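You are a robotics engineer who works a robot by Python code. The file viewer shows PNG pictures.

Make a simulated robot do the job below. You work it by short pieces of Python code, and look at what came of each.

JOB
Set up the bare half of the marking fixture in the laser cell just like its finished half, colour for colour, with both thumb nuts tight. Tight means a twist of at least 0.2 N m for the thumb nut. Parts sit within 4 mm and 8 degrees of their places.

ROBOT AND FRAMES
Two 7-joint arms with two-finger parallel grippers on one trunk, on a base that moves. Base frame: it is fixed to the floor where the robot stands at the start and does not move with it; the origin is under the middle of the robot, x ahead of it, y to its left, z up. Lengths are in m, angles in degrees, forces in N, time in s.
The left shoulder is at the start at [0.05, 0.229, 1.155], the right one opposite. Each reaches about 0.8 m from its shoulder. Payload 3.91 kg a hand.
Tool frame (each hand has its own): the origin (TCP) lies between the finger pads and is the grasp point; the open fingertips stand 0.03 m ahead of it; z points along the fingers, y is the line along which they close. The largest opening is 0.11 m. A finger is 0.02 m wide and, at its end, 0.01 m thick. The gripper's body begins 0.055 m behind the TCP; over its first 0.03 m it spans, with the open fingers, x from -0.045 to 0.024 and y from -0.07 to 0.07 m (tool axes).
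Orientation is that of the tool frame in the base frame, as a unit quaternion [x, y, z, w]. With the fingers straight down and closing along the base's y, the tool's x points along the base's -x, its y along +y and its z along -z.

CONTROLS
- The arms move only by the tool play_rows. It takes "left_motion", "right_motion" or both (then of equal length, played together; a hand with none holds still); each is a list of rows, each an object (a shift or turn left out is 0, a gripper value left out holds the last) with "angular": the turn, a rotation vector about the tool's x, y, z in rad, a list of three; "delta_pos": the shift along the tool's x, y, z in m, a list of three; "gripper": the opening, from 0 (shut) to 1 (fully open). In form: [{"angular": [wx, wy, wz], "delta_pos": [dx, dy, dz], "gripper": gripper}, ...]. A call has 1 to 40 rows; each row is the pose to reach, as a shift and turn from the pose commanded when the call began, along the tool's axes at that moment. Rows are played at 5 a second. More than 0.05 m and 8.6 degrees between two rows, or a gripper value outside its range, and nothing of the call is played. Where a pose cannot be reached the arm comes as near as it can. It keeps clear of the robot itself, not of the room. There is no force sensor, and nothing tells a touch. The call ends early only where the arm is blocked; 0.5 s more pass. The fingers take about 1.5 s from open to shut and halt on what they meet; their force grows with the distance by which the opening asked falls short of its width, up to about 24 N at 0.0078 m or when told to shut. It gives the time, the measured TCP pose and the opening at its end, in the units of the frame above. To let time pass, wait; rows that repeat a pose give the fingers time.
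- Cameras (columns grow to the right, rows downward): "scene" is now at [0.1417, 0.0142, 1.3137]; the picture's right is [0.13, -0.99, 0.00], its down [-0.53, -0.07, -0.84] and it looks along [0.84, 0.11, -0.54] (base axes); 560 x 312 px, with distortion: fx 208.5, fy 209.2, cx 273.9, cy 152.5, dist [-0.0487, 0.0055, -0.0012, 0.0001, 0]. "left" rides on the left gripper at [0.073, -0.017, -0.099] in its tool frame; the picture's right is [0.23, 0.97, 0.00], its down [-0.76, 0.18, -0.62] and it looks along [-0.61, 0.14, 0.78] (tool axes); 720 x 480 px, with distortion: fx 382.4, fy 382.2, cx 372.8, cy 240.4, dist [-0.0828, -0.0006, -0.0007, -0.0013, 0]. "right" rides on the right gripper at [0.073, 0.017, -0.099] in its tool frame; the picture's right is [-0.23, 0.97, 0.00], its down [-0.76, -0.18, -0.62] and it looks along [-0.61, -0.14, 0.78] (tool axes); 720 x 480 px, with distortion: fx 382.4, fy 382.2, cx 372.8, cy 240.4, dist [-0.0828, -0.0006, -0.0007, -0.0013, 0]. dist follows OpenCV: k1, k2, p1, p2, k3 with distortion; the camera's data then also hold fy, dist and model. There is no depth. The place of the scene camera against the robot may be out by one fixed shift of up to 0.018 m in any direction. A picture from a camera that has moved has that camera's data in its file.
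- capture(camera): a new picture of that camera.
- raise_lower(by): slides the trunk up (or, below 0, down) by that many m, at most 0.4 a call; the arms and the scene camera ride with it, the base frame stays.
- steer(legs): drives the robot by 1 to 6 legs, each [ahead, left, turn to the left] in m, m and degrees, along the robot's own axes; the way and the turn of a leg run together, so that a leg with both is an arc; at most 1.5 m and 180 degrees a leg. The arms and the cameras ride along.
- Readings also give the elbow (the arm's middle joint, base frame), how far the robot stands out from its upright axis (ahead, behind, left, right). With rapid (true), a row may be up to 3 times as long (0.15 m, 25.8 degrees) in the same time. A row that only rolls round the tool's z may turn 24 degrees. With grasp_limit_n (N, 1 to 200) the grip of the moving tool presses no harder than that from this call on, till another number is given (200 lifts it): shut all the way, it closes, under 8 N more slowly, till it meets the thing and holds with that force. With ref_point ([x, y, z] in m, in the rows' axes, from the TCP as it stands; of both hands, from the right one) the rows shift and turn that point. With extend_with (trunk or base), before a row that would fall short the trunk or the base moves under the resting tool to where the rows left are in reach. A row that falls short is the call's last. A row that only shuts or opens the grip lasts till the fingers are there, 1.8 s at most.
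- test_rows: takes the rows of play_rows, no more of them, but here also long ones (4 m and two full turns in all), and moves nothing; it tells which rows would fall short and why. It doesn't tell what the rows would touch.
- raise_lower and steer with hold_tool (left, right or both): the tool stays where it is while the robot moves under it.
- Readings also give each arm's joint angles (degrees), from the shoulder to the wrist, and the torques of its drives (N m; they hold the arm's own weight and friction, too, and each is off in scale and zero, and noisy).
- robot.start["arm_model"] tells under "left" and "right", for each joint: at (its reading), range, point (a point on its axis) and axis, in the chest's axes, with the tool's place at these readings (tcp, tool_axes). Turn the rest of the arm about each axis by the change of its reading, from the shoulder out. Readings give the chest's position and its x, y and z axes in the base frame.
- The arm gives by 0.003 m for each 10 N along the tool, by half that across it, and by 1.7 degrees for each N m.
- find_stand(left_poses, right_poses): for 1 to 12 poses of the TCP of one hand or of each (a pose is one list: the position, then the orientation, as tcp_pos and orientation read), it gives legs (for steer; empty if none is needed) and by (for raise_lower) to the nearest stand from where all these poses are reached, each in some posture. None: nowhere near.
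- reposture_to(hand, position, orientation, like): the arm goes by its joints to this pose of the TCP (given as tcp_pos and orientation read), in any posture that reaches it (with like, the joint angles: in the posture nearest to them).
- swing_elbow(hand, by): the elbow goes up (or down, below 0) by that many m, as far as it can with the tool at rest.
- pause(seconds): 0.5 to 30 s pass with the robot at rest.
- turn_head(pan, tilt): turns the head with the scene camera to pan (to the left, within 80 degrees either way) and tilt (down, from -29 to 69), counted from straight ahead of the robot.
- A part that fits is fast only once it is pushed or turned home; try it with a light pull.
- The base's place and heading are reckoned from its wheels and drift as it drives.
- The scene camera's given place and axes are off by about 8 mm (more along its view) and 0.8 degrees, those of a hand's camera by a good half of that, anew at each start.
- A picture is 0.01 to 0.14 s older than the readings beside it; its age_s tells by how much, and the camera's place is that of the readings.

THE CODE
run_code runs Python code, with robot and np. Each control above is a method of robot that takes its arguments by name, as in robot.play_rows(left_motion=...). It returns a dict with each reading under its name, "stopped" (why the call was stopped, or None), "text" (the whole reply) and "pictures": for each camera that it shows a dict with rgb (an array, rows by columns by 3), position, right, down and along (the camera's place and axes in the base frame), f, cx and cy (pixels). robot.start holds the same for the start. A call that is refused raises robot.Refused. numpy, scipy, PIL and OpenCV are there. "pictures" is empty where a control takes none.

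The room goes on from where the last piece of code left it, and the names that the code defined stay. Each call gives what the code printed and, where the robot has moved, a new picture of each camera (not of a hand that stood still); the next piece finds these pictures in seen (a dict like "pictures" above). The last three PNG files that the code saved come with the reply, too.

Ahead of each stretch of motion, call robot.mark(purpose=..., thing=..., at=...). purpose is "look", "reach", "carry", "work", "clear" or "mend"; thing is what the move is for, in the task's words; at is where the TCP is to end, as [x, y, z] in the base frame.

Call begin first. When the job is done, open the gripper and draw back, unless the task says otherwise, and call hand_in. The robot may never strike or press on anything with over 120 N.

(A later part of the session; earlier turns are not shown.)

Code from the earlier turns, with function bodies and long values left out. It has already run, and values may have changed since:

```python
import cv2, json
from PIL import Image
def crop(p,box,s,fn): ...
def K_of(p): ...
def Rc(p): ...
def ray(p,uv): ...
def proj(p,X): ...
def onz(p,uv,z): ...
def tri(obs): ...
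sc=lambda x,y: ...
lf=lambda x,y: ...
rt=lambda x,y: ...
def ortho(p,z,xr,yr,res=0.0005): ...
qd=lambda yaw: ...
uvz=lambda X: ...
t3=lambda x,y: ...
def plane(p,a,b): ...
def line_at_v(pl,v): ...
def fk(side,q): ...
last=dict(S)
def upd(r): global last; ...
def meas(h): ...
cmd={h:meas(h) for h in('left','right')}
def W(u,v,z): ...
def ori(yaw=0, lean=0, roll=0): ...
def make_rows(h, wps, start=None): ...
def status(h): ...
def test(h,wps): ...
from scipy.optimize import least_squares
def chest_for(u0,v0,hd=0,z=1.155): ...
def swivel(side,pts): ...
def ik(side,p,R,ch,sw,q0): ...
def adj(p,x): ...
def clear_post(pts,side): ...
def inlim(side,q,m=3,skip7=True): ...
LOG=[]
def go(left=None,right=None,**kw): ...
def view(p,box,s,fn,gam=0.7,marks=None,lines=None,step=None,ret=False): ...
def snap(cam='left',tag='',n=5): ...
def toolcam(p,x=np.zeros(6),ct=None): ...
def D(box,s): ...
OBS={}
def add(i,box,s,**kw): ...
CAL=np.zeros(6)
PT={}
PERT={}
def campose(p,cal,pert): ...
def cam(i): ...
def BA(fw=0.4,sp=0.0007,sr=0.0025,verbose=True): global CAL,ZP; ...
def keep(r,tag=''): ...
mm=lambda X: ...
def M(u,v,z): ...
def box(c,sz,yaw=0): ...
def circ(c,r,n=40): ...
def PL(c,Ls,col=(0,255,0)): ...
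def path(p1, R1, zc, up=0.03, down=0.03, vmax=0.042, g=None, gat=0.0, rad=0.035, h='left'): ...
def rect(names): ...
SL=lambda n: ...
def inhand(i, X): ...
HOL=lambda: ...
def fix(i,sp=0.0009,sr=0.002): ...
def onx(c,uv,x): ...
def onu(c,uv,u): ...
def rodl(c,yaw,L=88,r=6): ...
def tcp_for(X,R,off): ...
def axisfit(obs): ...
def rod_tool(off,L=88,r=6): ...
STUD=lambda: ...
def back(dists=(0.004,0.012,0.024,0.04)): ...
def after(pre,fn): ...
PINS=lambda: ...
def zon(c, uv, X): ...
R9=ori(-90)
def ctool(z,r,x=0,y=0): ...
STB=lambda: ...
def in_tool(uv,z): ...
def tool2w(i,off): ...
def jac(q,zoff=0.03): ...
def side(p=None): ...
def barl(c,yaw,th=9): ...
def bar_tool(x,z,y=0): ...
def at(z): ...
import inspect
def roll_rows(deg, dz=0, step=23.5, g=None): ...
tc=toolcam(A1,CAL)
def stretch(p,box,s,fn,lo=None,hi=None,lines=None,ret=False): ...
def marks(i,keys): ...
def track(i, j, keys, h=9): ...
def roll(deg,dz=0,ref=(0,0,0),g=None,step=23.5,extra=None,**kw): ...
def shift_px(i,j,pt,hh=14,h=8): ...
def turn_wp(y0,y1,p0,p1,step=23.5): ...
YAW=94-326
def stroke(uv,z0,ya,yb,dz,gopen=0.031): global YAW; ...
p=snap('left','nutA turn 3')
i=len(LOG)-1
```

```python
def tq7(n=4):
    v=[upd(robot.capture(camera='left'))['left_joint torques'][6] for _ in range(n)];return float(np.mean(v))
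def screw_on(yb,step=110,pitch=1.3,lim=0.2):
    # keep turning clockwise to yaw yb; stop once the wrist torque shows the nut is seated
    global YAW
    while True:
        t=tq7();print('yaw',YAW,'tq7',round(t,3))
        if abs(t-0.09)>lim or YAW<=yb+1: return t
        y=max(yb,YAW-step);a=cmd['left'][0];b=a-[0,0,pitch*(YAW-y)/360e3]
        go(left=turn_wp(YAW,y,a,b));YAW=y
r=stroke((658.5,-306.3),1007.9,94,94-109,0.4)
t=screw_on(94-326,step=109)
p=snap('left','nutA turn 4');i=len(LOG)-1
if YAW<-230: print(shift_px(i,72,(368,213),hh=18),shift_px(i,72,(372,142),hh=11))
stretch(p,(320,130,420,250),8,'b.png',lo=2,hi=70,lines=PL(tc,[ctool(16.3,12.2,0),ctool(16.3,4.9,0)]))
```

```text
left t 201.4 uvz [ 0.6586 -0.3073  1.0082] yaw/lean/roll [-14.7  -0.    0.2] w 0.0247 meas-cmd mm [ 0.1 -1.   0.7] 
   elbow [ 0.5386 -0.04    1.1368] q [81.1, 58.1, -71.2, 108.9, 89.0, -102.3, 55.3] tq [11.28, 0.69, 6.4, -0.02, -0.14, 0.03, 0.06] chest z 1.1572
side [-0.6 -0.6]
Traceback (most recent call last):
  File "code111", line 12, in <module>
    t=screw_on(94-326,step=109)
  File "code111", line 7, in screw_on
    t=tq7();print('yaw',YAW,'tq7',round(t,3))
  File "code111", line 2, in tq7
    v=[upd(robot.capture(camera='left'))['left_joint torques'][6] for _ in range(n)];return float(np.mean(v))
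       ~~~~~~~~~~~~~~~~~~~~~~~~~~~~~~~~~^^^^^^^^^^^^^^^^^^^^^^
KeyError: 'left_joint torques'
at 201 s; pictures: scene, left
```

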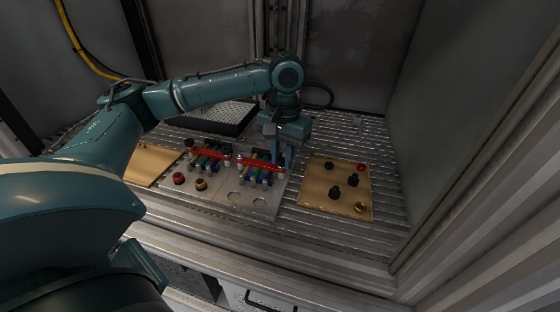

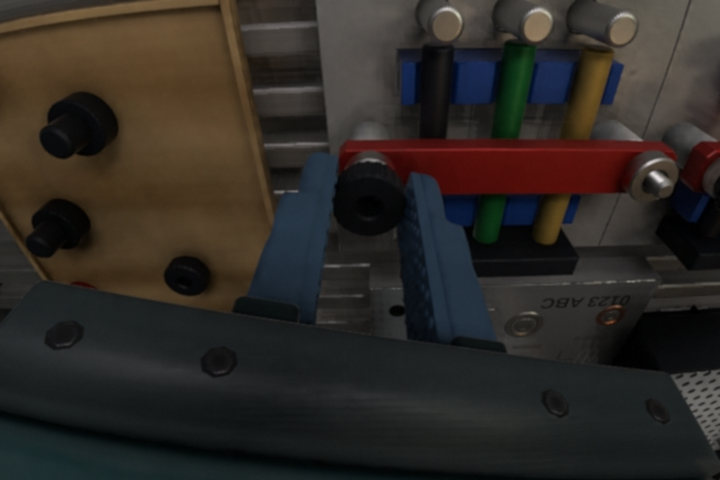

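```python
def tq7(): return last['left_joint torques'][6]
t=screw_on(94-326,step=109,lim=0.15)
p=snap('left','nutA turn 4');i=len(LOG)-1
if YAW<-230: print(shift_px(i,72,(368,213),hh=18),shift_px(i,72,(372,142),hh=11))
stretch(p,(320,130,420,250),8,'b.png',lo=2,hi=70,lines=PL(tc,[ctool(16.3,12.2,0),ctool(16.3,4.9,0)]))
```

```text
yaw -15 tq7 0.06
left t 203.0 uvz [ 0.6588 -0.3073  1.0079] yaw/lean/roll [-124.    -0.2   -0. ] w 0.0247 meas-cmd mm [ 0.3 -1.   0.8] 
   elbow [ 0.5405 -0.0387  1.1345] q [80.8, 58.1, -70.7, 108.8, 89.0, -102.4, -54.1] tq [11.0, 0.52, 6.43, -0.39, -0.01, -0.04, 0.1] chest z 1.1561
yaw -124 tq7 0.1
left t 204.6 uvz [ 0.6589 -0.3074  1.0091] yaw/lean/roll [128.2   0.   -0.1] w 0.0247 meas-cmd mm [ 0.4 -1.1  2.4] 
   elbow [ 0.539  -0.0371  1.136 ] q [81.7, 58.3, -71.9, 108.9, 89.3, -101.8, -162.0] tq [10.17, 0.01, 5.54, -0.19, 0.02, 0.18, 0.03] chest z 1.1559
yaw -232 tq7 0.03
pic 73 nutA turn 4
[ 0.26 -0.96  0.97] [ 0.39 -0.16  1.  ]
at 205 s; pictures: scene, left, b.png
```

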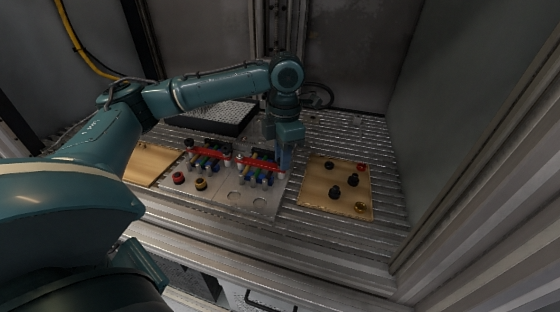

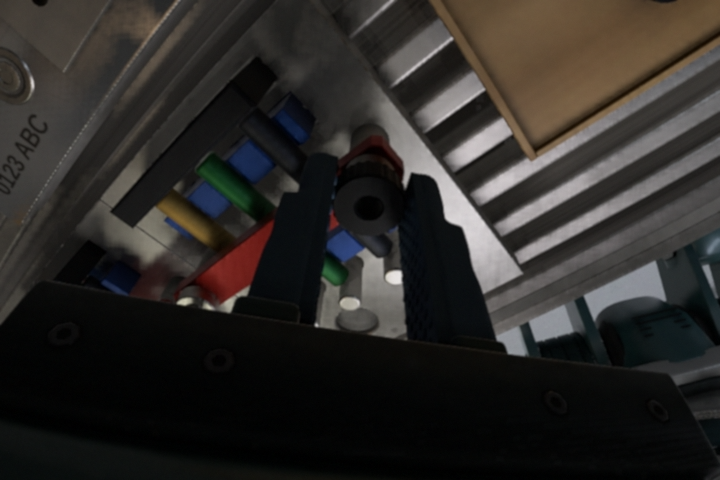

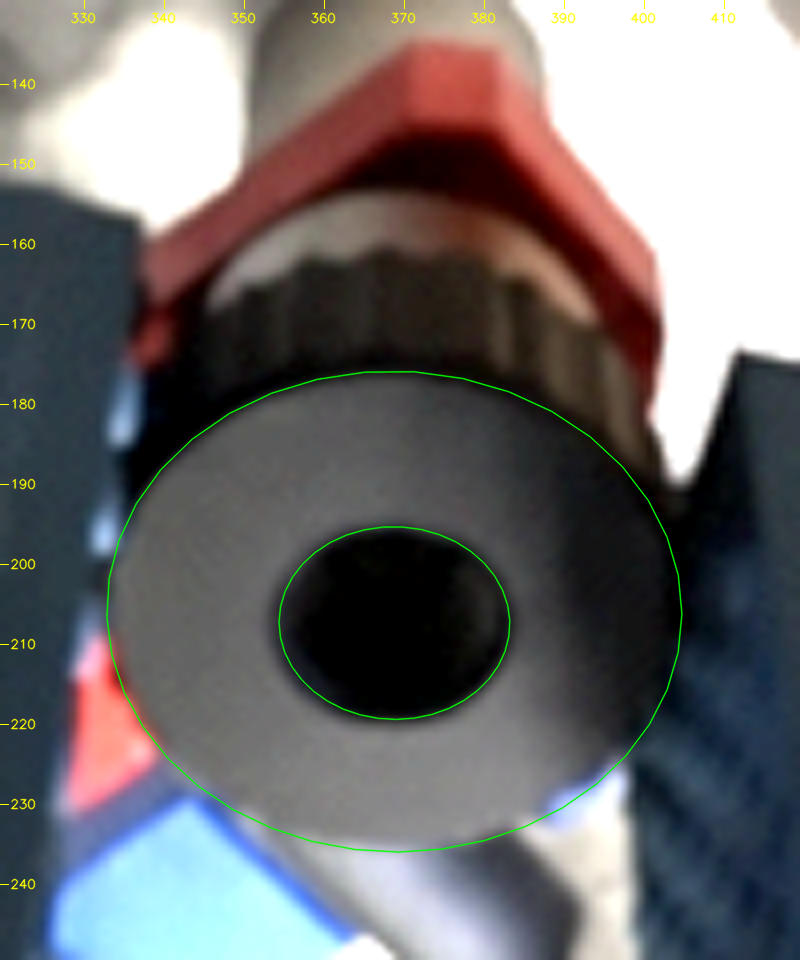

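```python
a=cmd['left'][0]
r=go(left=[dict(p=a,R=ori(YAW-7),n=1)]);YAW-=7
p=snap('left','nutA +7');i=len(LOG)-1
A=stretch(LOG[73],(325,140,415,240),9,'b.png',lo=2,hi=45,ret=True);B=stretch(p,(325,140,415,240),9,'b.png',lo=2,hi=45,ret=True)
Image.fromarray(np.hstack([A,B])).save('b.png')
def ribs(i,zt=16.3,x=0,y=0):
    # unwrap the near side of the knurl: brightness against angle
    th=np.radians(np.arange(-70,70,0.5));g=cv2.cvtColor(LOG[i]['rgb'],cv2.COLOR_RGB2GRAY).astype(np.float32);rows=[]
    for z in np.arange(zt-1,zt+14,0.25):
        uv=proj(tc,np.c_[x+12.6*np.cos(th),y+12.6*np.sin(th),np.full(len(th),z)]/1e3).astype(np.float32)
        rows.append(cv2.remap(g,uv[None,:,0],uv[None,:,1],cv2.INTER_CUBIC)[0])
    return np.array(rows)
im=np.vstack([ribs(73),ribs(i)]);Image.fromarray(cv2.resize(np.clip(im*5,0,255).astype(np.uint8),None,fx=4,fy=4)).save('a.png')
```

```text
left t 205.2 uvz [ 0.6589 -0.3074  1.0091] yaw/lean/roll [121.1   0.   -0.1] w 0.0247 meas-cmd mm [ 0.4 -1.1  2.4] 
   elbow [ 0.539  -0.0371  1.136 ] q [81.5, 58.3, -71.7, 108.9, 89.3, -101.8, -169.0] tq [9.79, 0.17, 5.52, 0.06, 0.0, 0.1, 0.08] chest z 1.1559
pic 74 nutA +7
at 205 s; pictures: scene, left, b.png, a.png
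```

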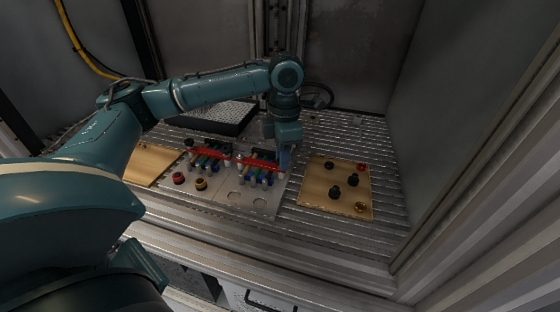

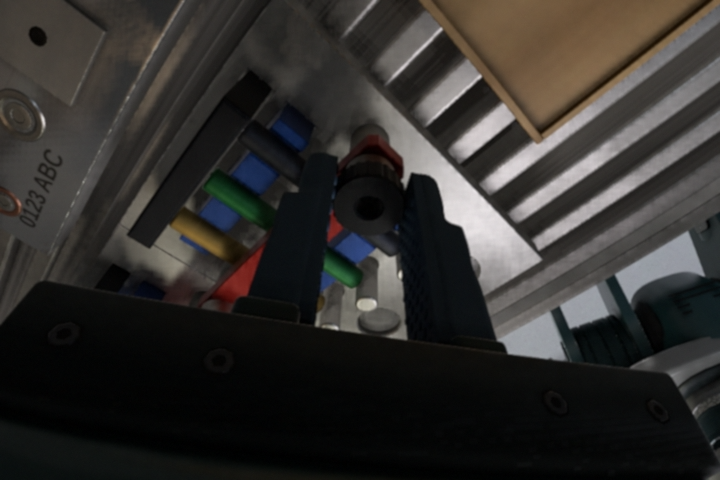

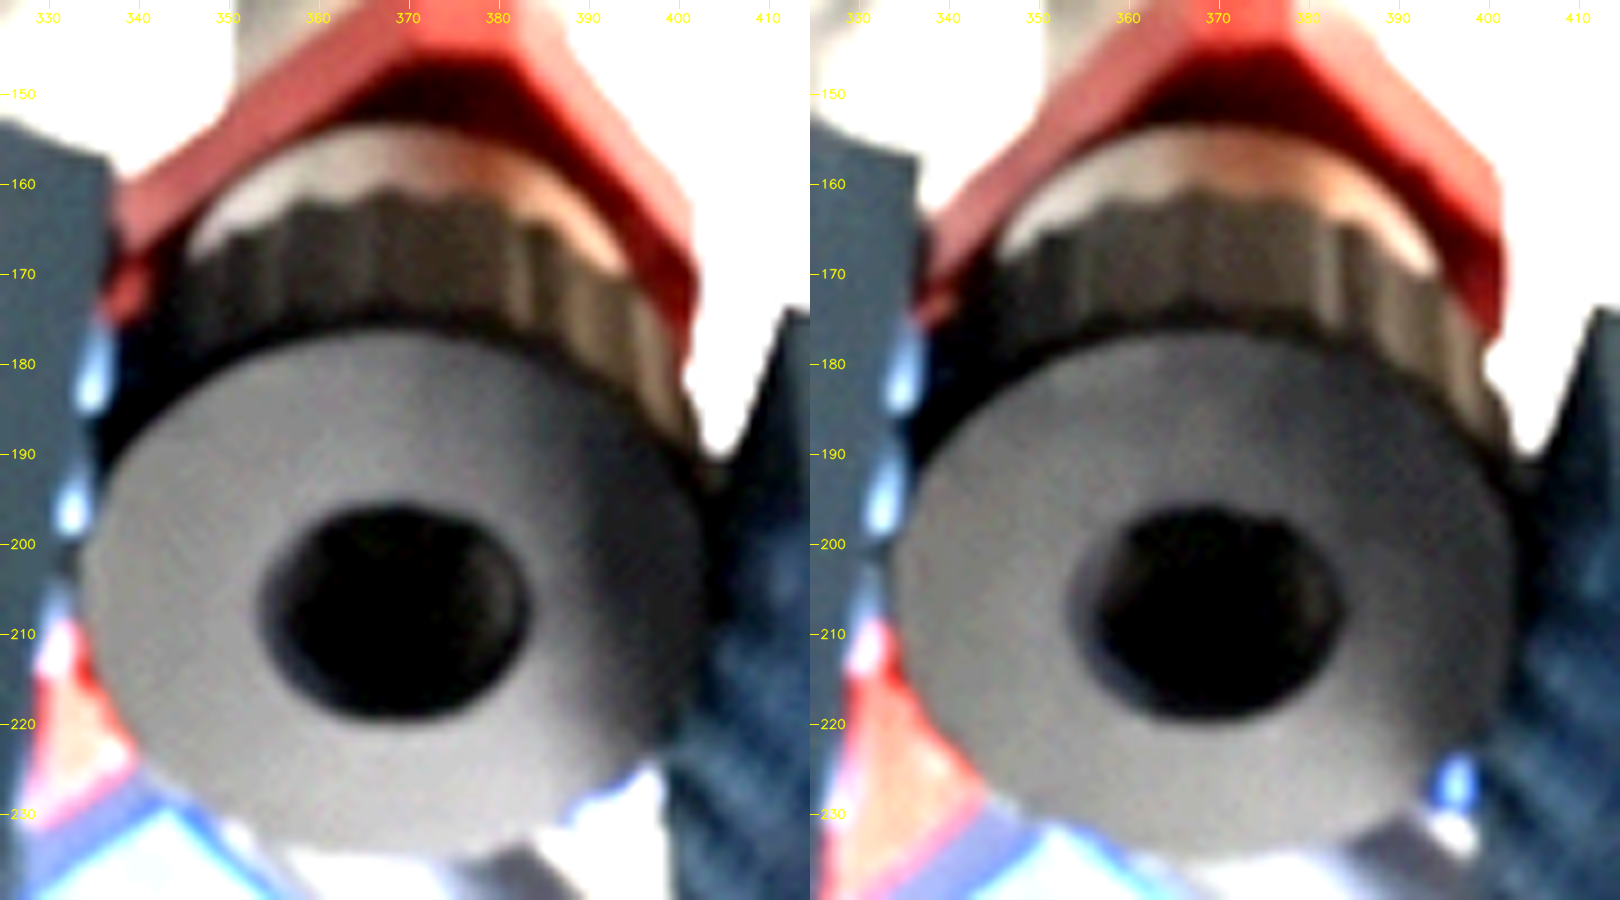

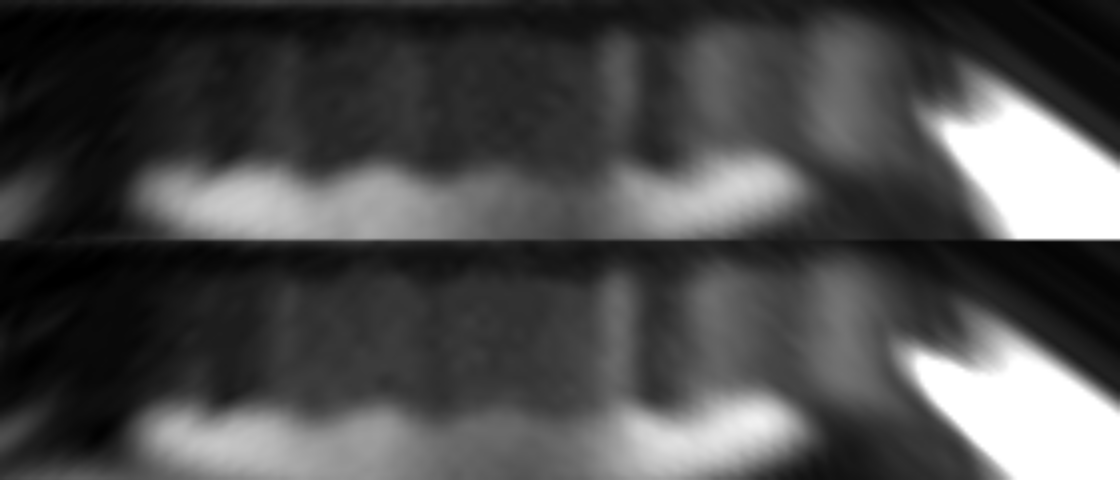

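```python
def gray(i):
    g=cv2.cvtColor(LOG[i]['rgb'],cv2.COLOR_RGB2GRAY).astype(np.float32)
    g=np.log(g+12);g=g-cv2.GaussianBlur(g,(0,0),8);return np.clip(128+160*g,0,255).astype(np.uint8)
GM=np.full((480,720),255,np.uint8)
cv2.fillPoly(GM,[np.array([(0,290),(35,268),(215,280),(272,175),(300,138),(345,140),(400,158),(450,160),(485,225),(520,335),(720,350),(720,480),(0,480)])],0)
def relpose(i,j,show=False):
    # pose of picture i relative to picture j from tracked corners, heights guessed from the layout
    cj=cam(j);pts=cv2.goodFeaturesToTrack(gray(j),200,0.03,9,mask=GM,blockSize=7)[:,0]
    X=[];P=[]
    for q in pts:
        x=onz(cj,q,0.9335);u,v,_=mm(x);rgb=LOG[j]['rgb'][int(q[1]),int(q[0])].astype(float)
        if u<535 or u>900: continue
        z=0.922
        if -335<v and u<740: z=0.946 if u>600 else 0.936
        if u>750 and v>-345: z=0.945
        w=LOG[j]['rgb'][max(0,int(q[1])-3):int(q[1])+4,max(0,int(q[0])-3):int(q[0])+4].astype(float)
        if ((w[...,0]>2.2*w[...,1])&(w[...,0]>50)).mean()>0.2: z=0.963
        X.append(onz(cj,q,z));P.append(q)
    X=np.array(X);P=np.array(P,np.float32)
    x0=PERT.get(j,np.zeros(6)).copy();G=proj(campose(LOG[i],CAL,x0),X).astype(np.float32)
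    Q,st,err=cv2.calcOpticalFlowPyrLK(gray(j),gray(i),P,G.copy(),winSize=(15,15),maxLevel=1,flags=cv2.OPTFLOW_USE_INITIAL_FLOW)
    ok=(st[:,0]>0)&(err[:,0]<14)
    r=least_squares(lambda x:np.r_[(proj(campose(LOG[i],CAL,x),X[ok])-Q[ok]).ravel()/0.2,(x[:3]-x0[:3])/0.004,(x[3:]-x0[3:])/0.01],x0,x_scale=1e-3,loss='cauchy')
    PERT[i]=r.x;e=proj(campose(LOG[i],CAL,r.x),X[ok])-Q[ok]
    print(i,'from',j,'n',ok.sum(),'med',np.round(np.median(np.abs(e)),2),'tcp',np.round(1e3*uvz(tool2w(i,[0,0,0])),2),'rot',np.round(np.degrees(uvz(r.x[3:])),2))
for i in(69,70,71,73): relpose(i,72)
print(72,np.round(1e3*uvz(tool2w(72,[0,0,0])),2))
base=np.array([368.3,208.3])
for i in(69,70,71,72,73):
    s=shift_px(i,72,(368,211),hh=17) if i!=72 else np.zeros(3)
    q=base+s[:2];c=cam(i);d=ray(c,q);o=c['position'];ax=M(658.8,-306.3,0)
    t=((ax-o)[:2]@d[:2])/(d[:2]@d[:2]);print(i,s,'nut top',np.round(1e3*uvz(o+t*d),2))
```

```text
69 from 72 n 135 med 0.3 tcp [ 659.08 -307.4  1013.22] rot [0.05 0.24 0.72]
70 from 72 n 127 med 0.3 tcp [ 659.15 -307.39 1013.29] rot [ 0.06  0.32 -0.15]
71 from 72 n 135 med 0.2 tcp [ 658.86 -307.23 1008.78] rot [ 0.28  0.29 -0.03]
73 from 72 n 132 med 0.19 tcp [ 658.68 -307.05 1006.53] rot [ 0.13  0.09 -0.03]
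72 [ 659.03 -307.44 1008.  ]
69 [-0.17 -5.42  0.93] nut top [ 658.52 -306.65  992.66]
70 [-0.18 -5.39  0.91] nut top [ 658.54 -306.6   992.7 ]
71 [ 0.11 -0.22  0.95] nut top [ 658.46 -306.71  991.95]
72 [0. 0. 0.] nut top [ 658.44 -306.73  990.76]
73 [ 0.27 -0.96  0.96] nut top [ 658.44 -306.73  989.52]
at 205 s; pictures: none, as the robot has not moved
```

```python
def screw_on(yb,step=110,pitch=1.25,lim=0.13):
    global YAW
    while True:
        t=tq7();snap('left','screw %d'%YAW,n=3);print('yaw',YAW,'tq7',round(t,3))
        if abs(t-0.08)>lim or YAW<=yb+1: return t
        y=max(yb,YAW-step);a=cmd['left'][0];b=a-[0,0,pitch*(YAW-y)/360e3]
        go(left=turn_wp(YAW,y,a,b));YAW=y
i0=len(LOG)
r=stroke((658.4,-306.3),1006.8,94,94-109,0.38)
t=screw_on(94-326,step=109)
im=np.vstack([ribs(i) for i in range(i0,len(LOG))]);Image.fromarray(cv2.resize(np.clip(im*4,0,255).astype(np.uint8),None,fx=4,fy=4)).save('a.png')
```

```text
left t 211.2 uvz [ 0.6593 -0.3072  1.0061] yaw/lean/roll [-14.9  -0.    0.2] w 0.0244 meas-cmd mm [ 0.9 -0.9 -0.3] 
   elbow [ 0.5402 -0.0404  1.134 ] q [80.7, 58.0, -70.9, 108.8, 88.8, -102.4, 55.0] tq [11.39, 0.3, 6.65, -0.26, -0.02, -0.04, 0.02] chest z 1.156
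side [ 0.  -0.7]
pic 75 screw -15
yaw -15 tq7 0.02
left t 212.7 uvz [ 0.6593 -0.3078  1.0065] yaw/lean/roll [-123.7    0.3   -0. ] w 0.0245 meas-cmd mm [ 0.9 -1.5  0.5] 
   elbow [ 0.5398 -0.0409  1.1366] q [82.6, 58.4, -72.7, 108.8, 89.9, -101.6, -53.9] tq [10.83, 0.84, 6.06, 0.24, -0.06, -0.02, -0.01] chest z 1.1529
pic 76 screw -124
yaw -124 tq7 -0.01
left t 214.2 uvz [ 0.6601 -0.3074  1.0058] yaw/lean/roll [128.3   0.3  -0. ] w 0.0252 meas-cmd mm [ 1.7 -1.1  0.1] 
   elbow [ 0.541  -0.0403  1.1331] q [81.4, 58.0, -71.5, 108.7, 89.3, -102.3, -161.8] tq [11.32, -0.28, 6.33, -0.24, -0.11, -0.04, -0.14] chest z 1.1555
pic 77 screw -232
yaw -232 tq7 -0.14
at 214 s; pictures: scene, left, a.png
```

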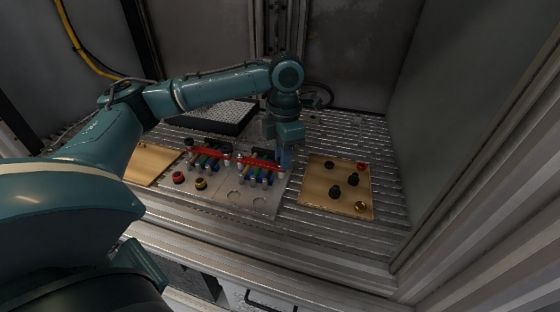

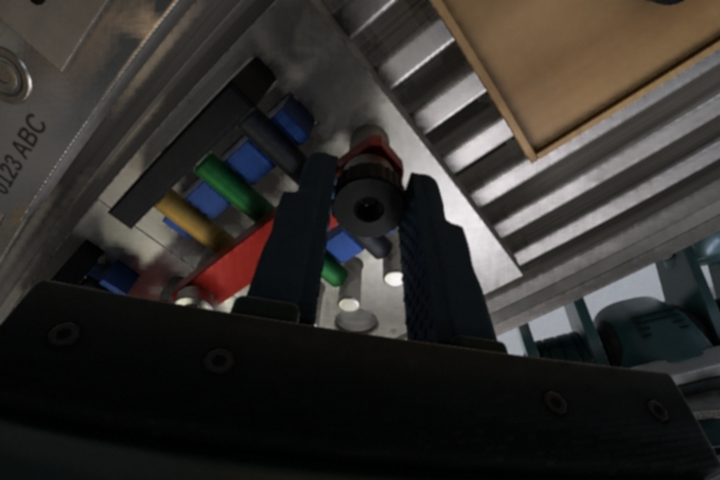

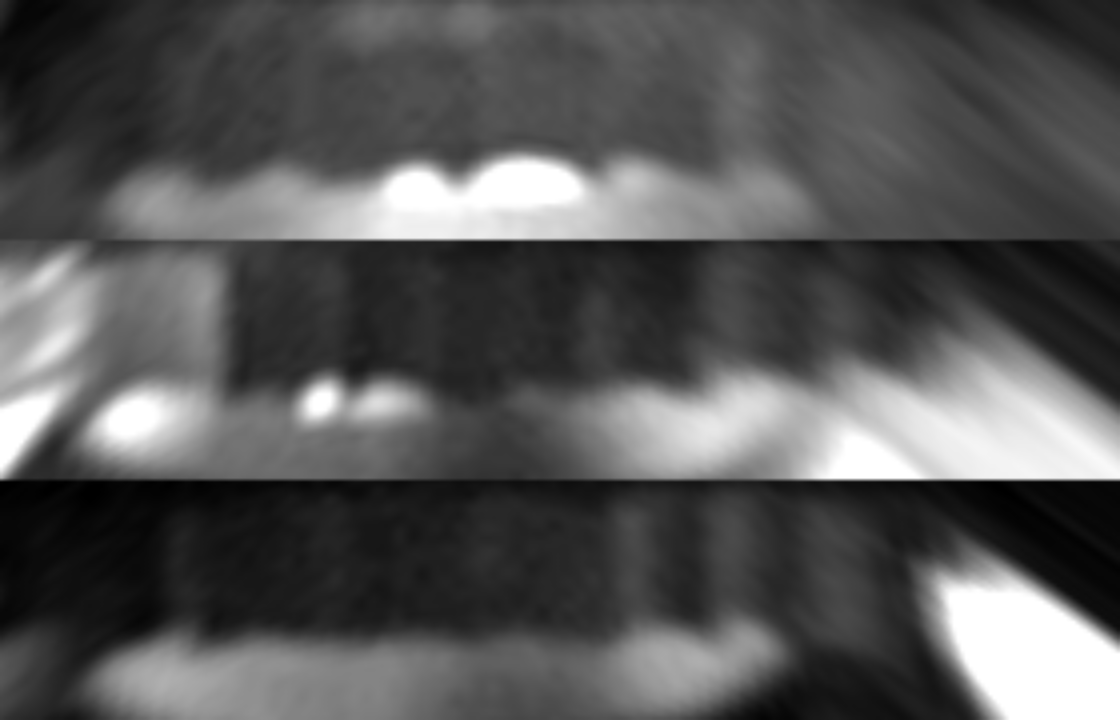

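```python
p0=snap('left','nutA seated');j=len(LOG)-1
a=cmd['left'][0]
r=go(left=[dict(p=a,R=ori(YAW-8),n=1)]);YAW-=8
p=snap('left','nutA +8');i=len(LOG)-1
A=stretch(p0,(325,140,415,240),9,'b.png',lo=2,hi=45,ret=True);B=stretch(p,(325,140,415,240),9,'b.png',lo=2,hi=45,ret=True)
Image.fromarray(np.hstack([A,B])).save('b.png')
im=np.vstack([ribs(j),ribs(i)]);Image.fromarray(cv2.resize(np.clip(im*5,0,255).astype(np.uint8),None,fx=4,fy=4)).save('a.png')
relpose(j,73)
s=shift_px(j,72,(368,211),hh=17);q=base+s[:2];c=cam(j);d=ray(c,q);o=c['position'];ax=M(658.8,-306.3,0)
t=((ax-o)[:2]@d[:2])/(d[:2]@d[:2]);print(s,'nut top',np.round(1e3*uvz(o+t*d),2))
```

```text
pic 78 nutA seated
left t 214.8 uvz [ 0.6601 -0.3076  1.0058] yaw/lean/roll [119.9   0.2  -0.1] w 0.0252 meas-cmd mm [ 1.7 -1.3  0.1] 
   elbow [ 0.5411 -0.0367  1.1386] q [82.9, 58.2, -73.4, 108.7, 89.7, -101.5, -169.9] tq [11.62, 0.65, 6.21, -0.16, 0.07, 0.07, -0.05] chest z 1.1556
pic 79 nutA +8
78 from 73 n 128 med 0.24 tcp [ 658.66 -307.17 1005.33] rot [0.28 0.18 0.23]
[0.05 0.76 0.96] nut top [ 658.42 -306.75  989.35]
at 215 s; pictures: scene, left, b.png, a.png
```

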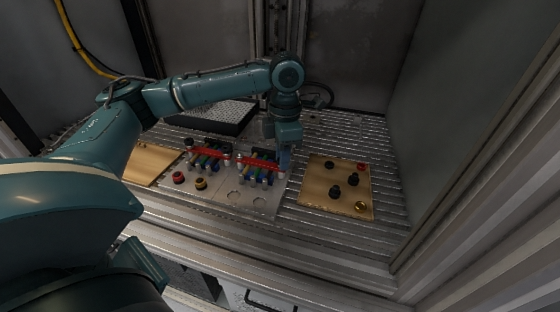

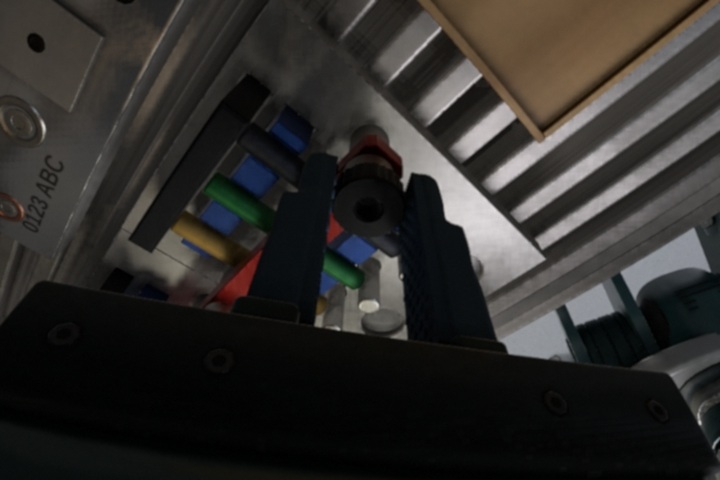

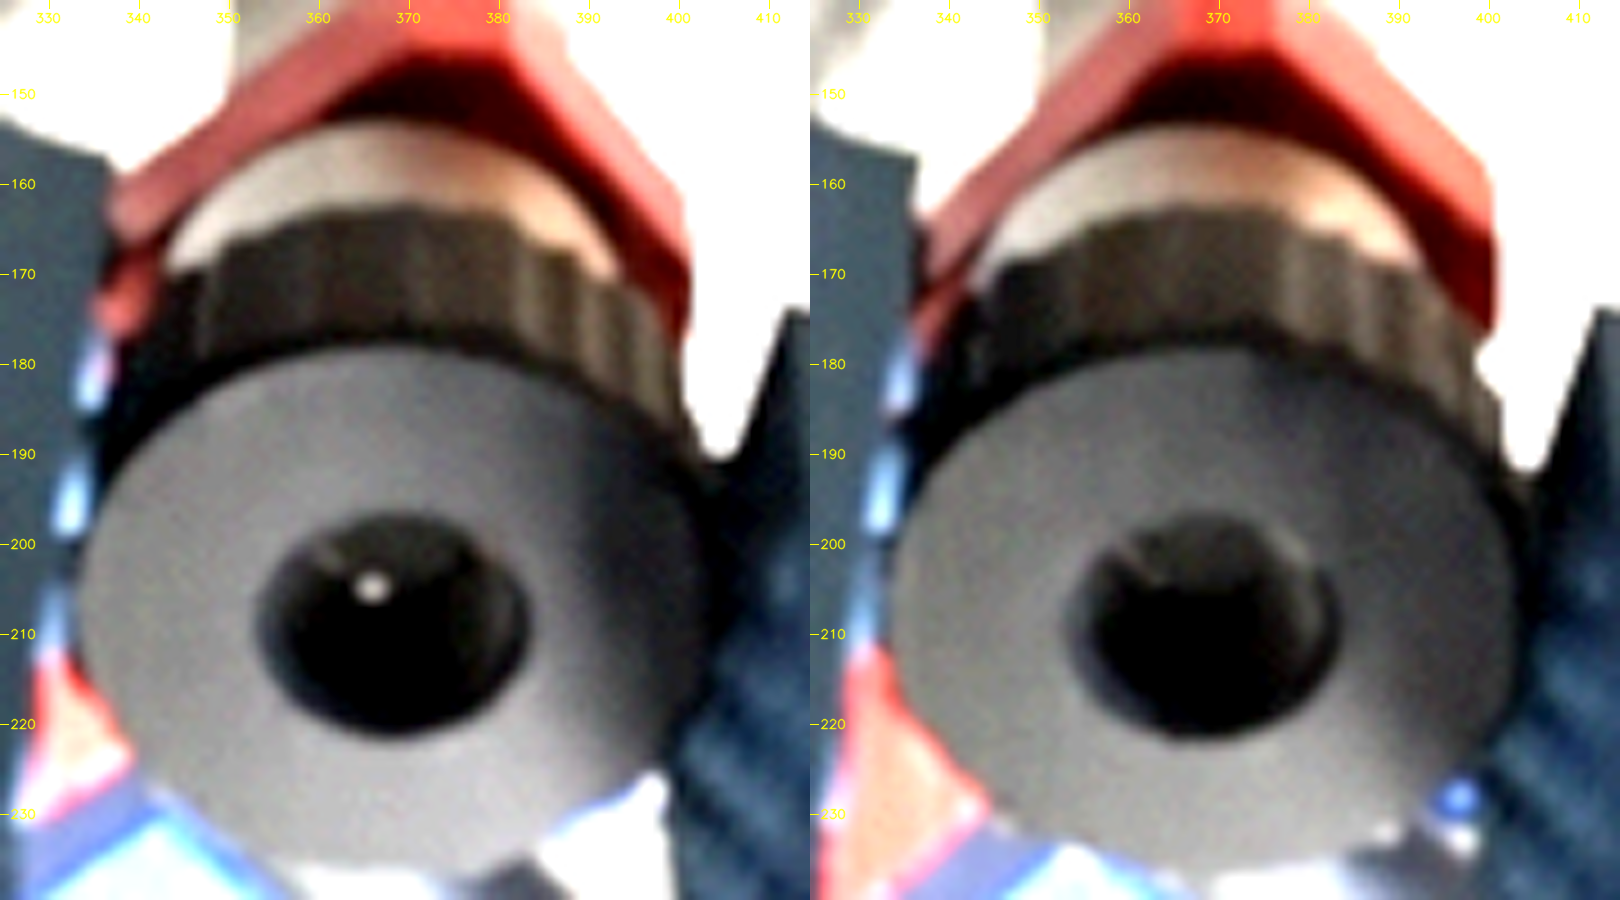

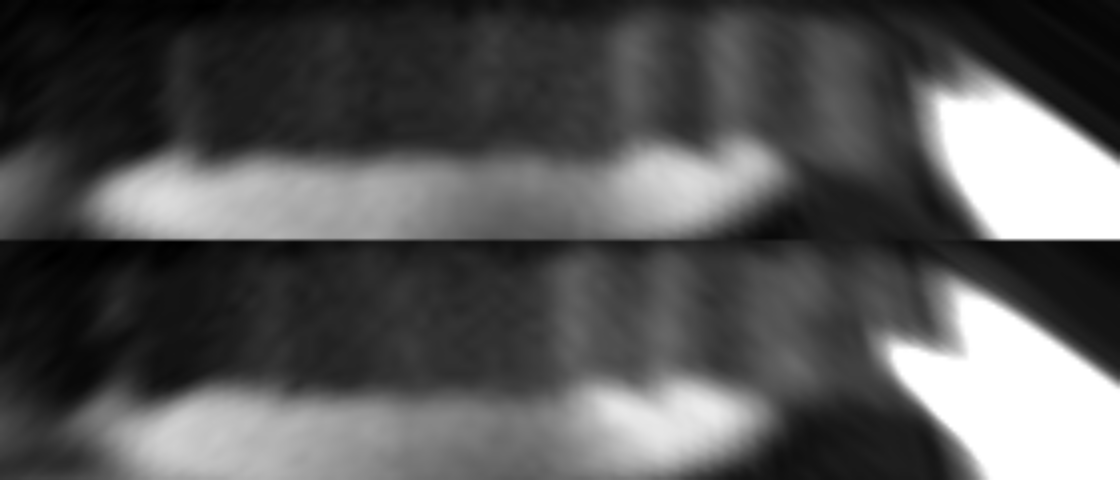

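```python
src=inspect.getsource(path).replace("rad=0.035,h='left')","rad=0.035,h='left',wmax=8.0)").replace("*ang/8.0","*ang/wmax");exec(src)
robot.mark(purpose='clear',thing='thumb nut',at=M(658.4,-306.3,1030).tolist())
r=go(left=[dict(g=0.035,n=1)])
print('free tq7',tq7())
wp=path(M(743.6,-419.8,982),R9,1.040,up=0.022,down=0.025,wmax=16)
t=test('left',wp)
robot.mark(purpose='reach',thing='thumb nut',at=M(743.6,-419.8,960).tolist())
try: r=go(left=wp)
except robot.Refused as e:
    print('refused',e);r=go(left=path(M(743.6,-419.8,982),R9,1.040,up=0.022,down=0.025))
p=snap('left','nutB hover');i=len(LOG)-1
c=cam(i)
view(p,(290,100,450,240),6,'a.png',gam=0.55,lines=PL(c,[circ(PT['nutB'],12.2),circ(PT['nutB'],4.9)],(255,0,255)))
```

```text
left t 215.5 uvz [ 0.6601 -0.3076  1.0058] yaw/lean/roll [119.9   0.2  -0.1] w 0.035 meas-cmd mm [ 1.7 -1.3  0.1] 
   elbow [ 0.5411 -0.0367  1.1386] q [82.8, 58.2, -73.3, 108.8, 89.7, -101.5, -170.0] tq [11.63, 0.43, 6.44, -0.23, 0.03, 0.12, 0.1] chest z 1.1556
free tq7 0.1
13 every row is in reach
refused row 3 steps farther than a row can; nothing moved
left t 220.5 uvz [ 0.7433 -0.4214  0.9824] yaw/lean/roll [-90.    0.2  -0. ] w 0.035 meas-cmd mm [-0.3 -1.6  0.4] 
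   elbow [ 0.5918 -0.1636  1.1296] q [83.1, 32.7, -75.8, 76.7, 81.9, -98.8, -27.3] tq [15.77, -0.14, 5.88, 0.59, 0.03, 0.11, 0.05] chest z 1.1563
pic 80 nutB hover
at 221 s; pictures: scene, left, a.png
```

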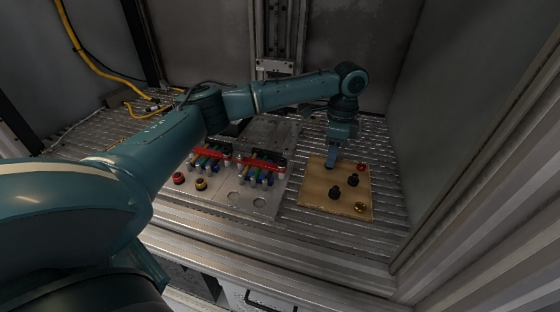

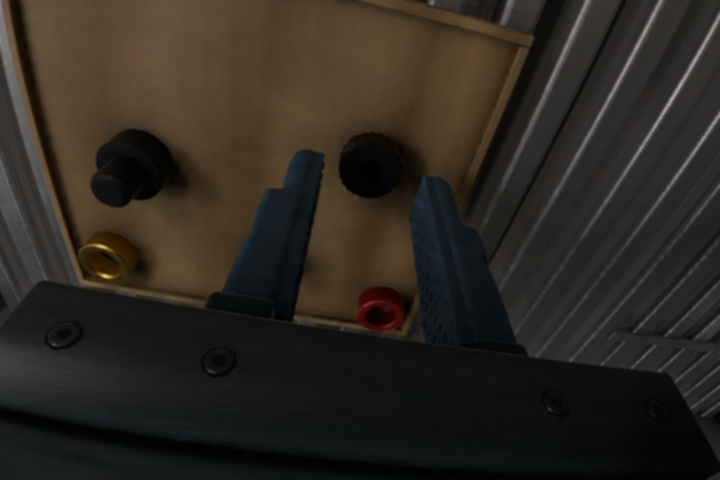

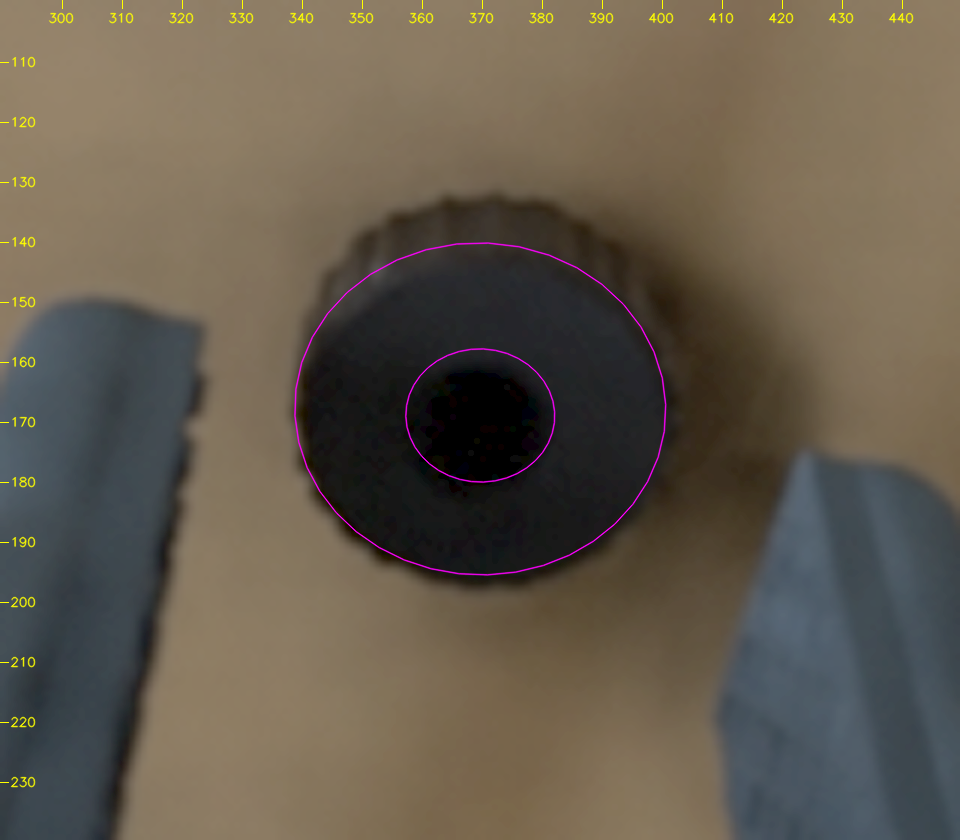

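```python
o=in_tool((370.2,171.2),42.7);print(o)
pc=cmd['left'][0]+R9.apply([o[0]/1e3,o[1]/1e3,0]);u,v,_=1e3*uvz(pc);print(u,v)
r=go(left=[dict(p=M(u,v,971),n=1),dict(p=M(u,v,961.5),n=1),dict(p=M(u,v,957.5),n=1),dict(g=0,n=1)])
print(side())
p=snap('left','nutB grip');i=len(LOG)-1
stretch(p,(320,150,420,245),10,'b.png',lo=2,hi=40,lines=PL(tc,[ctool(18,12.2),ctool(18,4.9)]))
```

```text
[-0.21  0.33 42.7 ]
743.93 -420.00999999999993
left t 221.9 uvz [ 0.7452 -0.421   0.9578] yaw/lean/roll [-90.   -0.   -0.2] w 0.0248 meas-cmd mm [ 1.3 -1.   0.3] 
   elbow [ 0.5898 -0.1654  1.1197] q [80.7, 32.7, -76.4, 76.6, 80.4, -96.5, -27.6] tq [16.04, 0.61, 6.11, 0.78, 0.02, 0.04, 0.11] chest z 1.1563
[ 0.1 -0.3]
pic 81 nutB grip
at 222 s; pictures: scene, left, b.png
```

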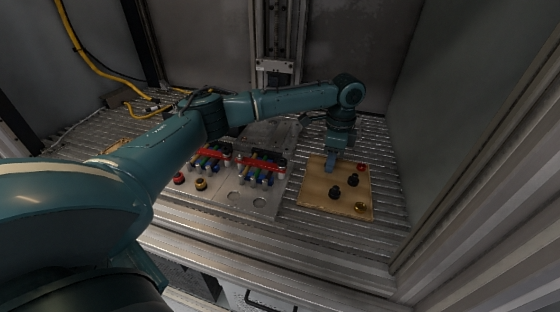

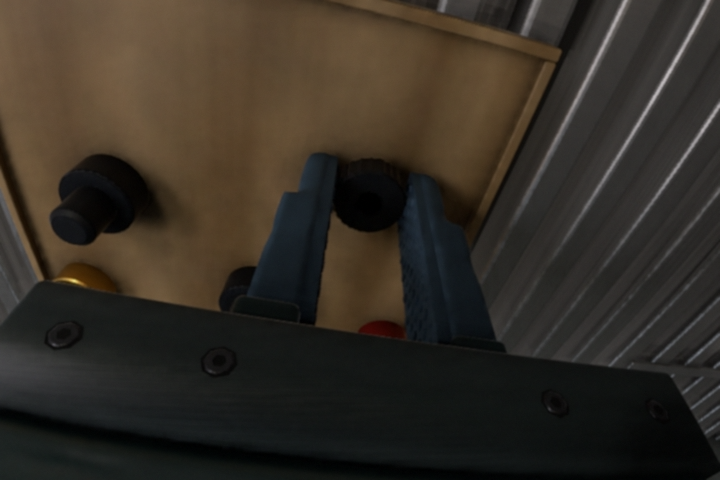

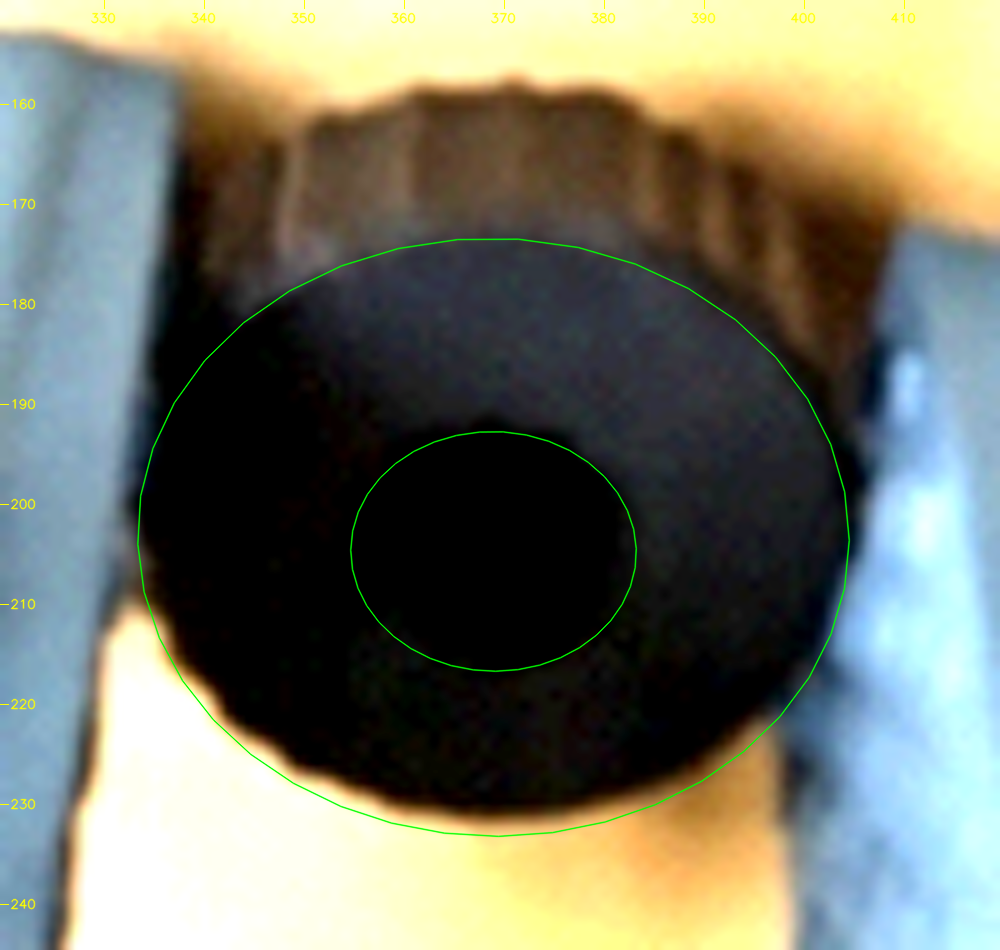

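```python
RN=ori(-38)
tgt=M(657.4,-193.9,1020.5)-RN.apply([0.0004,0,0]);print(mm(tgt))
robot.mark(purpose='carry',thing='thumb nut',at=M(657.6,-194.1,1012.5).tolist())
r=go(left=path(tgt,RN,1.036,up=0.035,down=0.004))
print(side())
p=snap('left','nutB over stud');i=len(LOG)-1
c=cam(i)
mk=marks(i,['pR','pL','bpR','bpM','bpL','fnR','clB','clF','bh','bh2']);print(mk)
view(p,(290,110,450,250),6,'a.png',gam=0.55,lines=PL(tc,[ctool(18.5,12.2,0.4),ctool(18.5,4.9,0.4)])+PL(c,[circ(M(657.8,-194.3,973.3),10),circ(M(657.8,-194.3,966),10)],(255,0,255)))
view(p,(150,0,600,300),3,'b.png',gam=0.6,marks=list(mk.values()),lines=PL(c,PINS()+[circ(PT['fnR'],12.2),circ(PT['pL'],15)]))
```

```text
[ 657.7 -194.1 1020.5]
left t 224.8 uvz [ 0.6572 -0.1937  1.0216] yaw/lean/roll [-37.9  -0.1   0.1] w 0.025 meas-cmd mm [-0.6  0.5  1.1] 
   elbow [0.4742 0.0313 1.1484] q [80.0, 76.4, -67.8, 111.2, 92.3, -102.6, 16.7] tq [9.15, 1.58, 6.39, -0.25, 0.12, 0.08, 0.1] chest z 1.1537
[0.4 0.1]
pic 82 nutB over stud
{'pR': array([98.4, 30.2]), 'pL': array([210.1, -51.3]), 'bpR': array([131.5, 135.5]), 'bpM': array([184.4, 103.5]), 'bpL': array([245.2,  68.7]), 'fnR': array([468. , 145.6]), 'clB': array([450.4, 214.8]), 'clF': array([ 265.4, -188.6]), 'bh': array([310.9, 325.1]), 'bh2': array([374.6, 329.8])}
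at 225 s; pictures: scene, left, a.png, b.png
```

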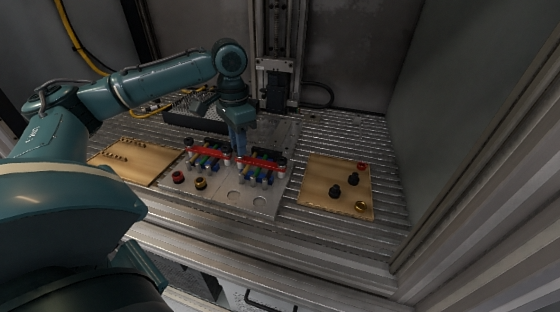

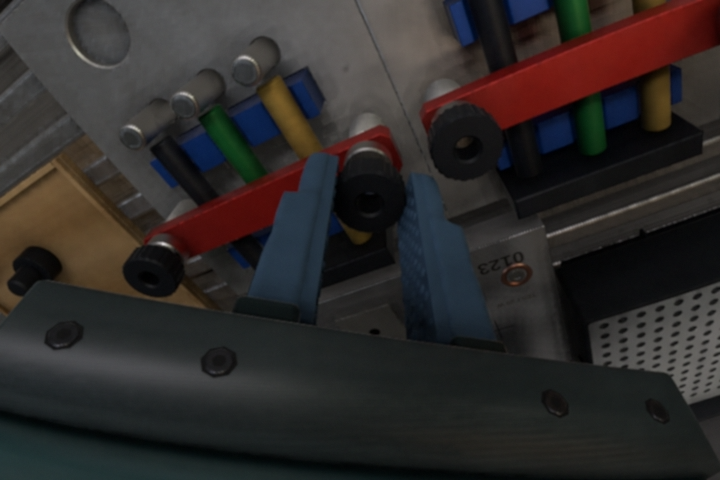

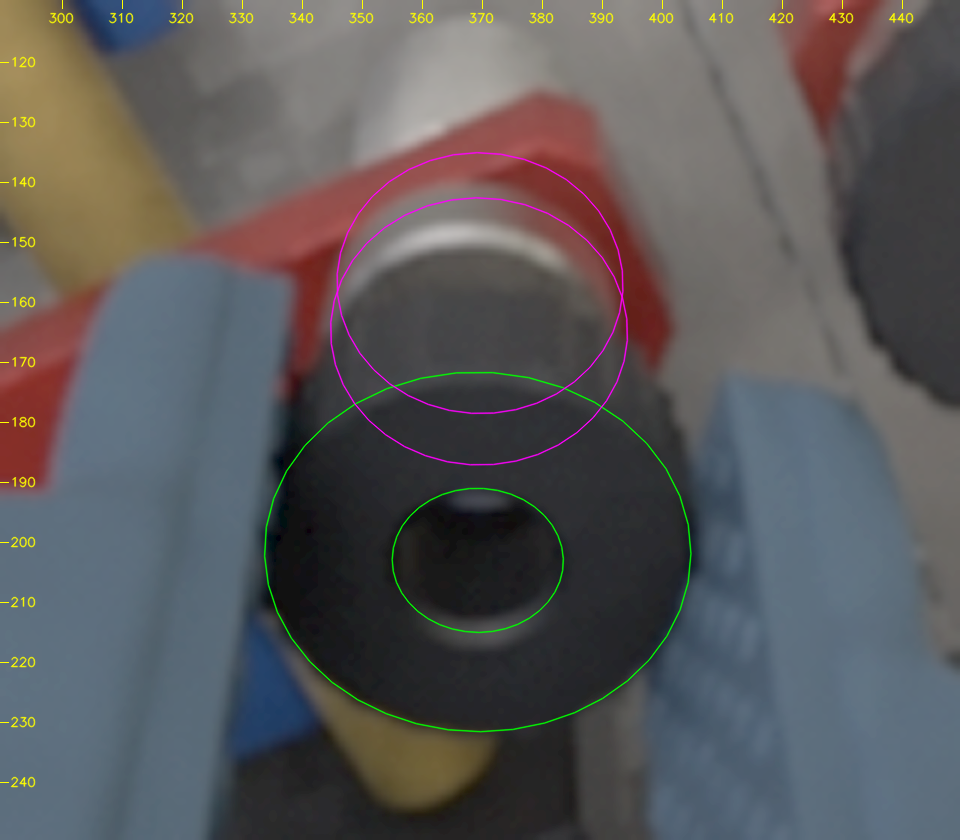

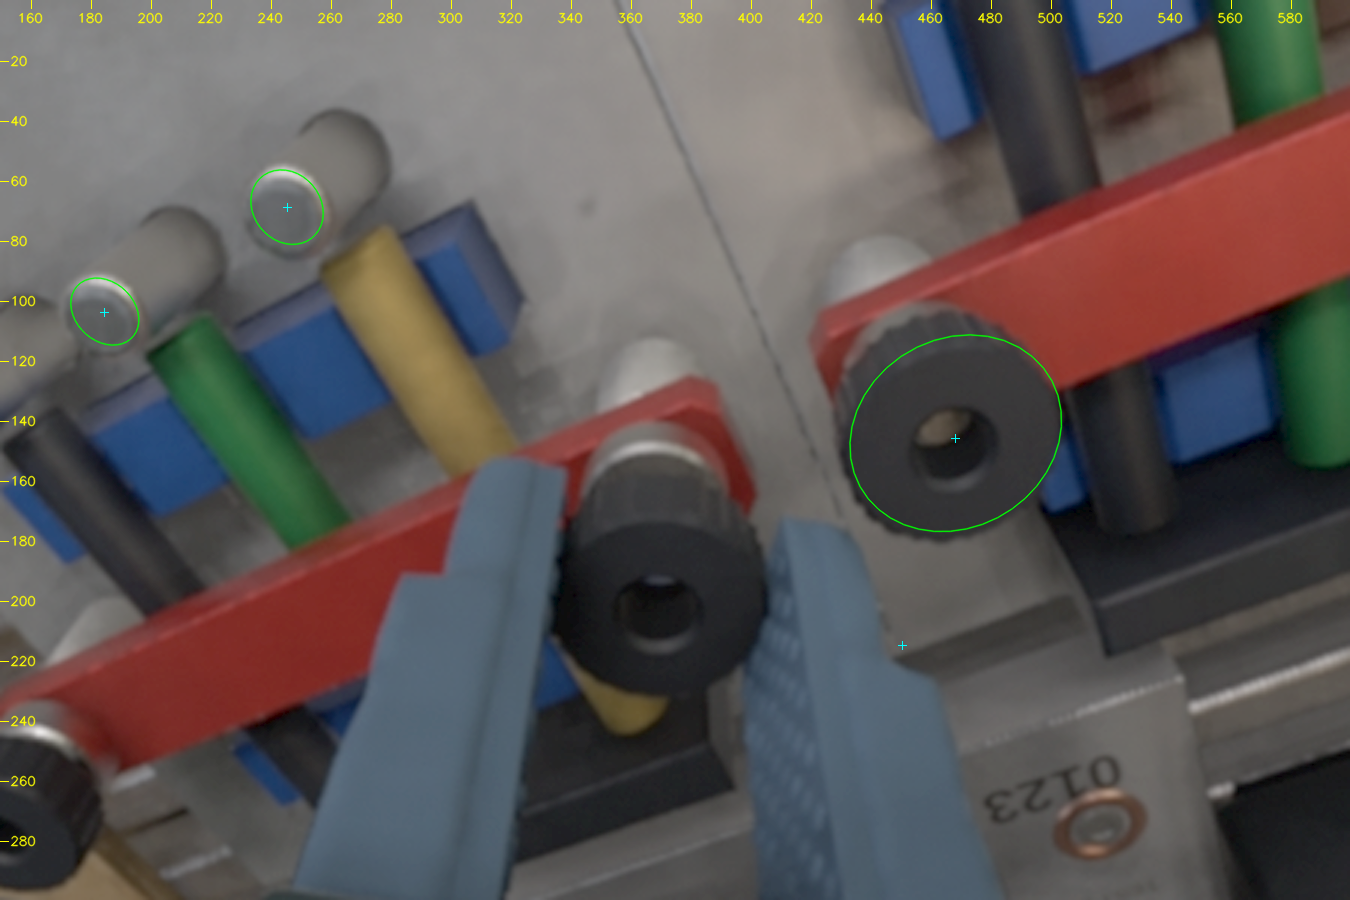

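```python
i=82
view(LOG[i],(60,0,280,170),6,'a.png',gam=0.6,marks=list(mk.values()),lines=PL(cam(i),PINS()+[circ(PT['pR'],15)]))
view(LOG[i],(420,95,520,195),8,'b.png',gam=0.55,marks=list(mk.values()),lines=PL(cam(i),[circ(PT['fnR'],12.2),circ(PT['fnR'],4.9)]))
view(LOG[i],(100,220,200,320),8,'c.png',gam=0.5,lines=PL(cam(i),[circ(M(658.7,-306,989.6),12.2),circ(M(658.7,-306,989.6),4.9)]))
```

```text
at 225 s; pictures: a.png, b.png, c.png
```

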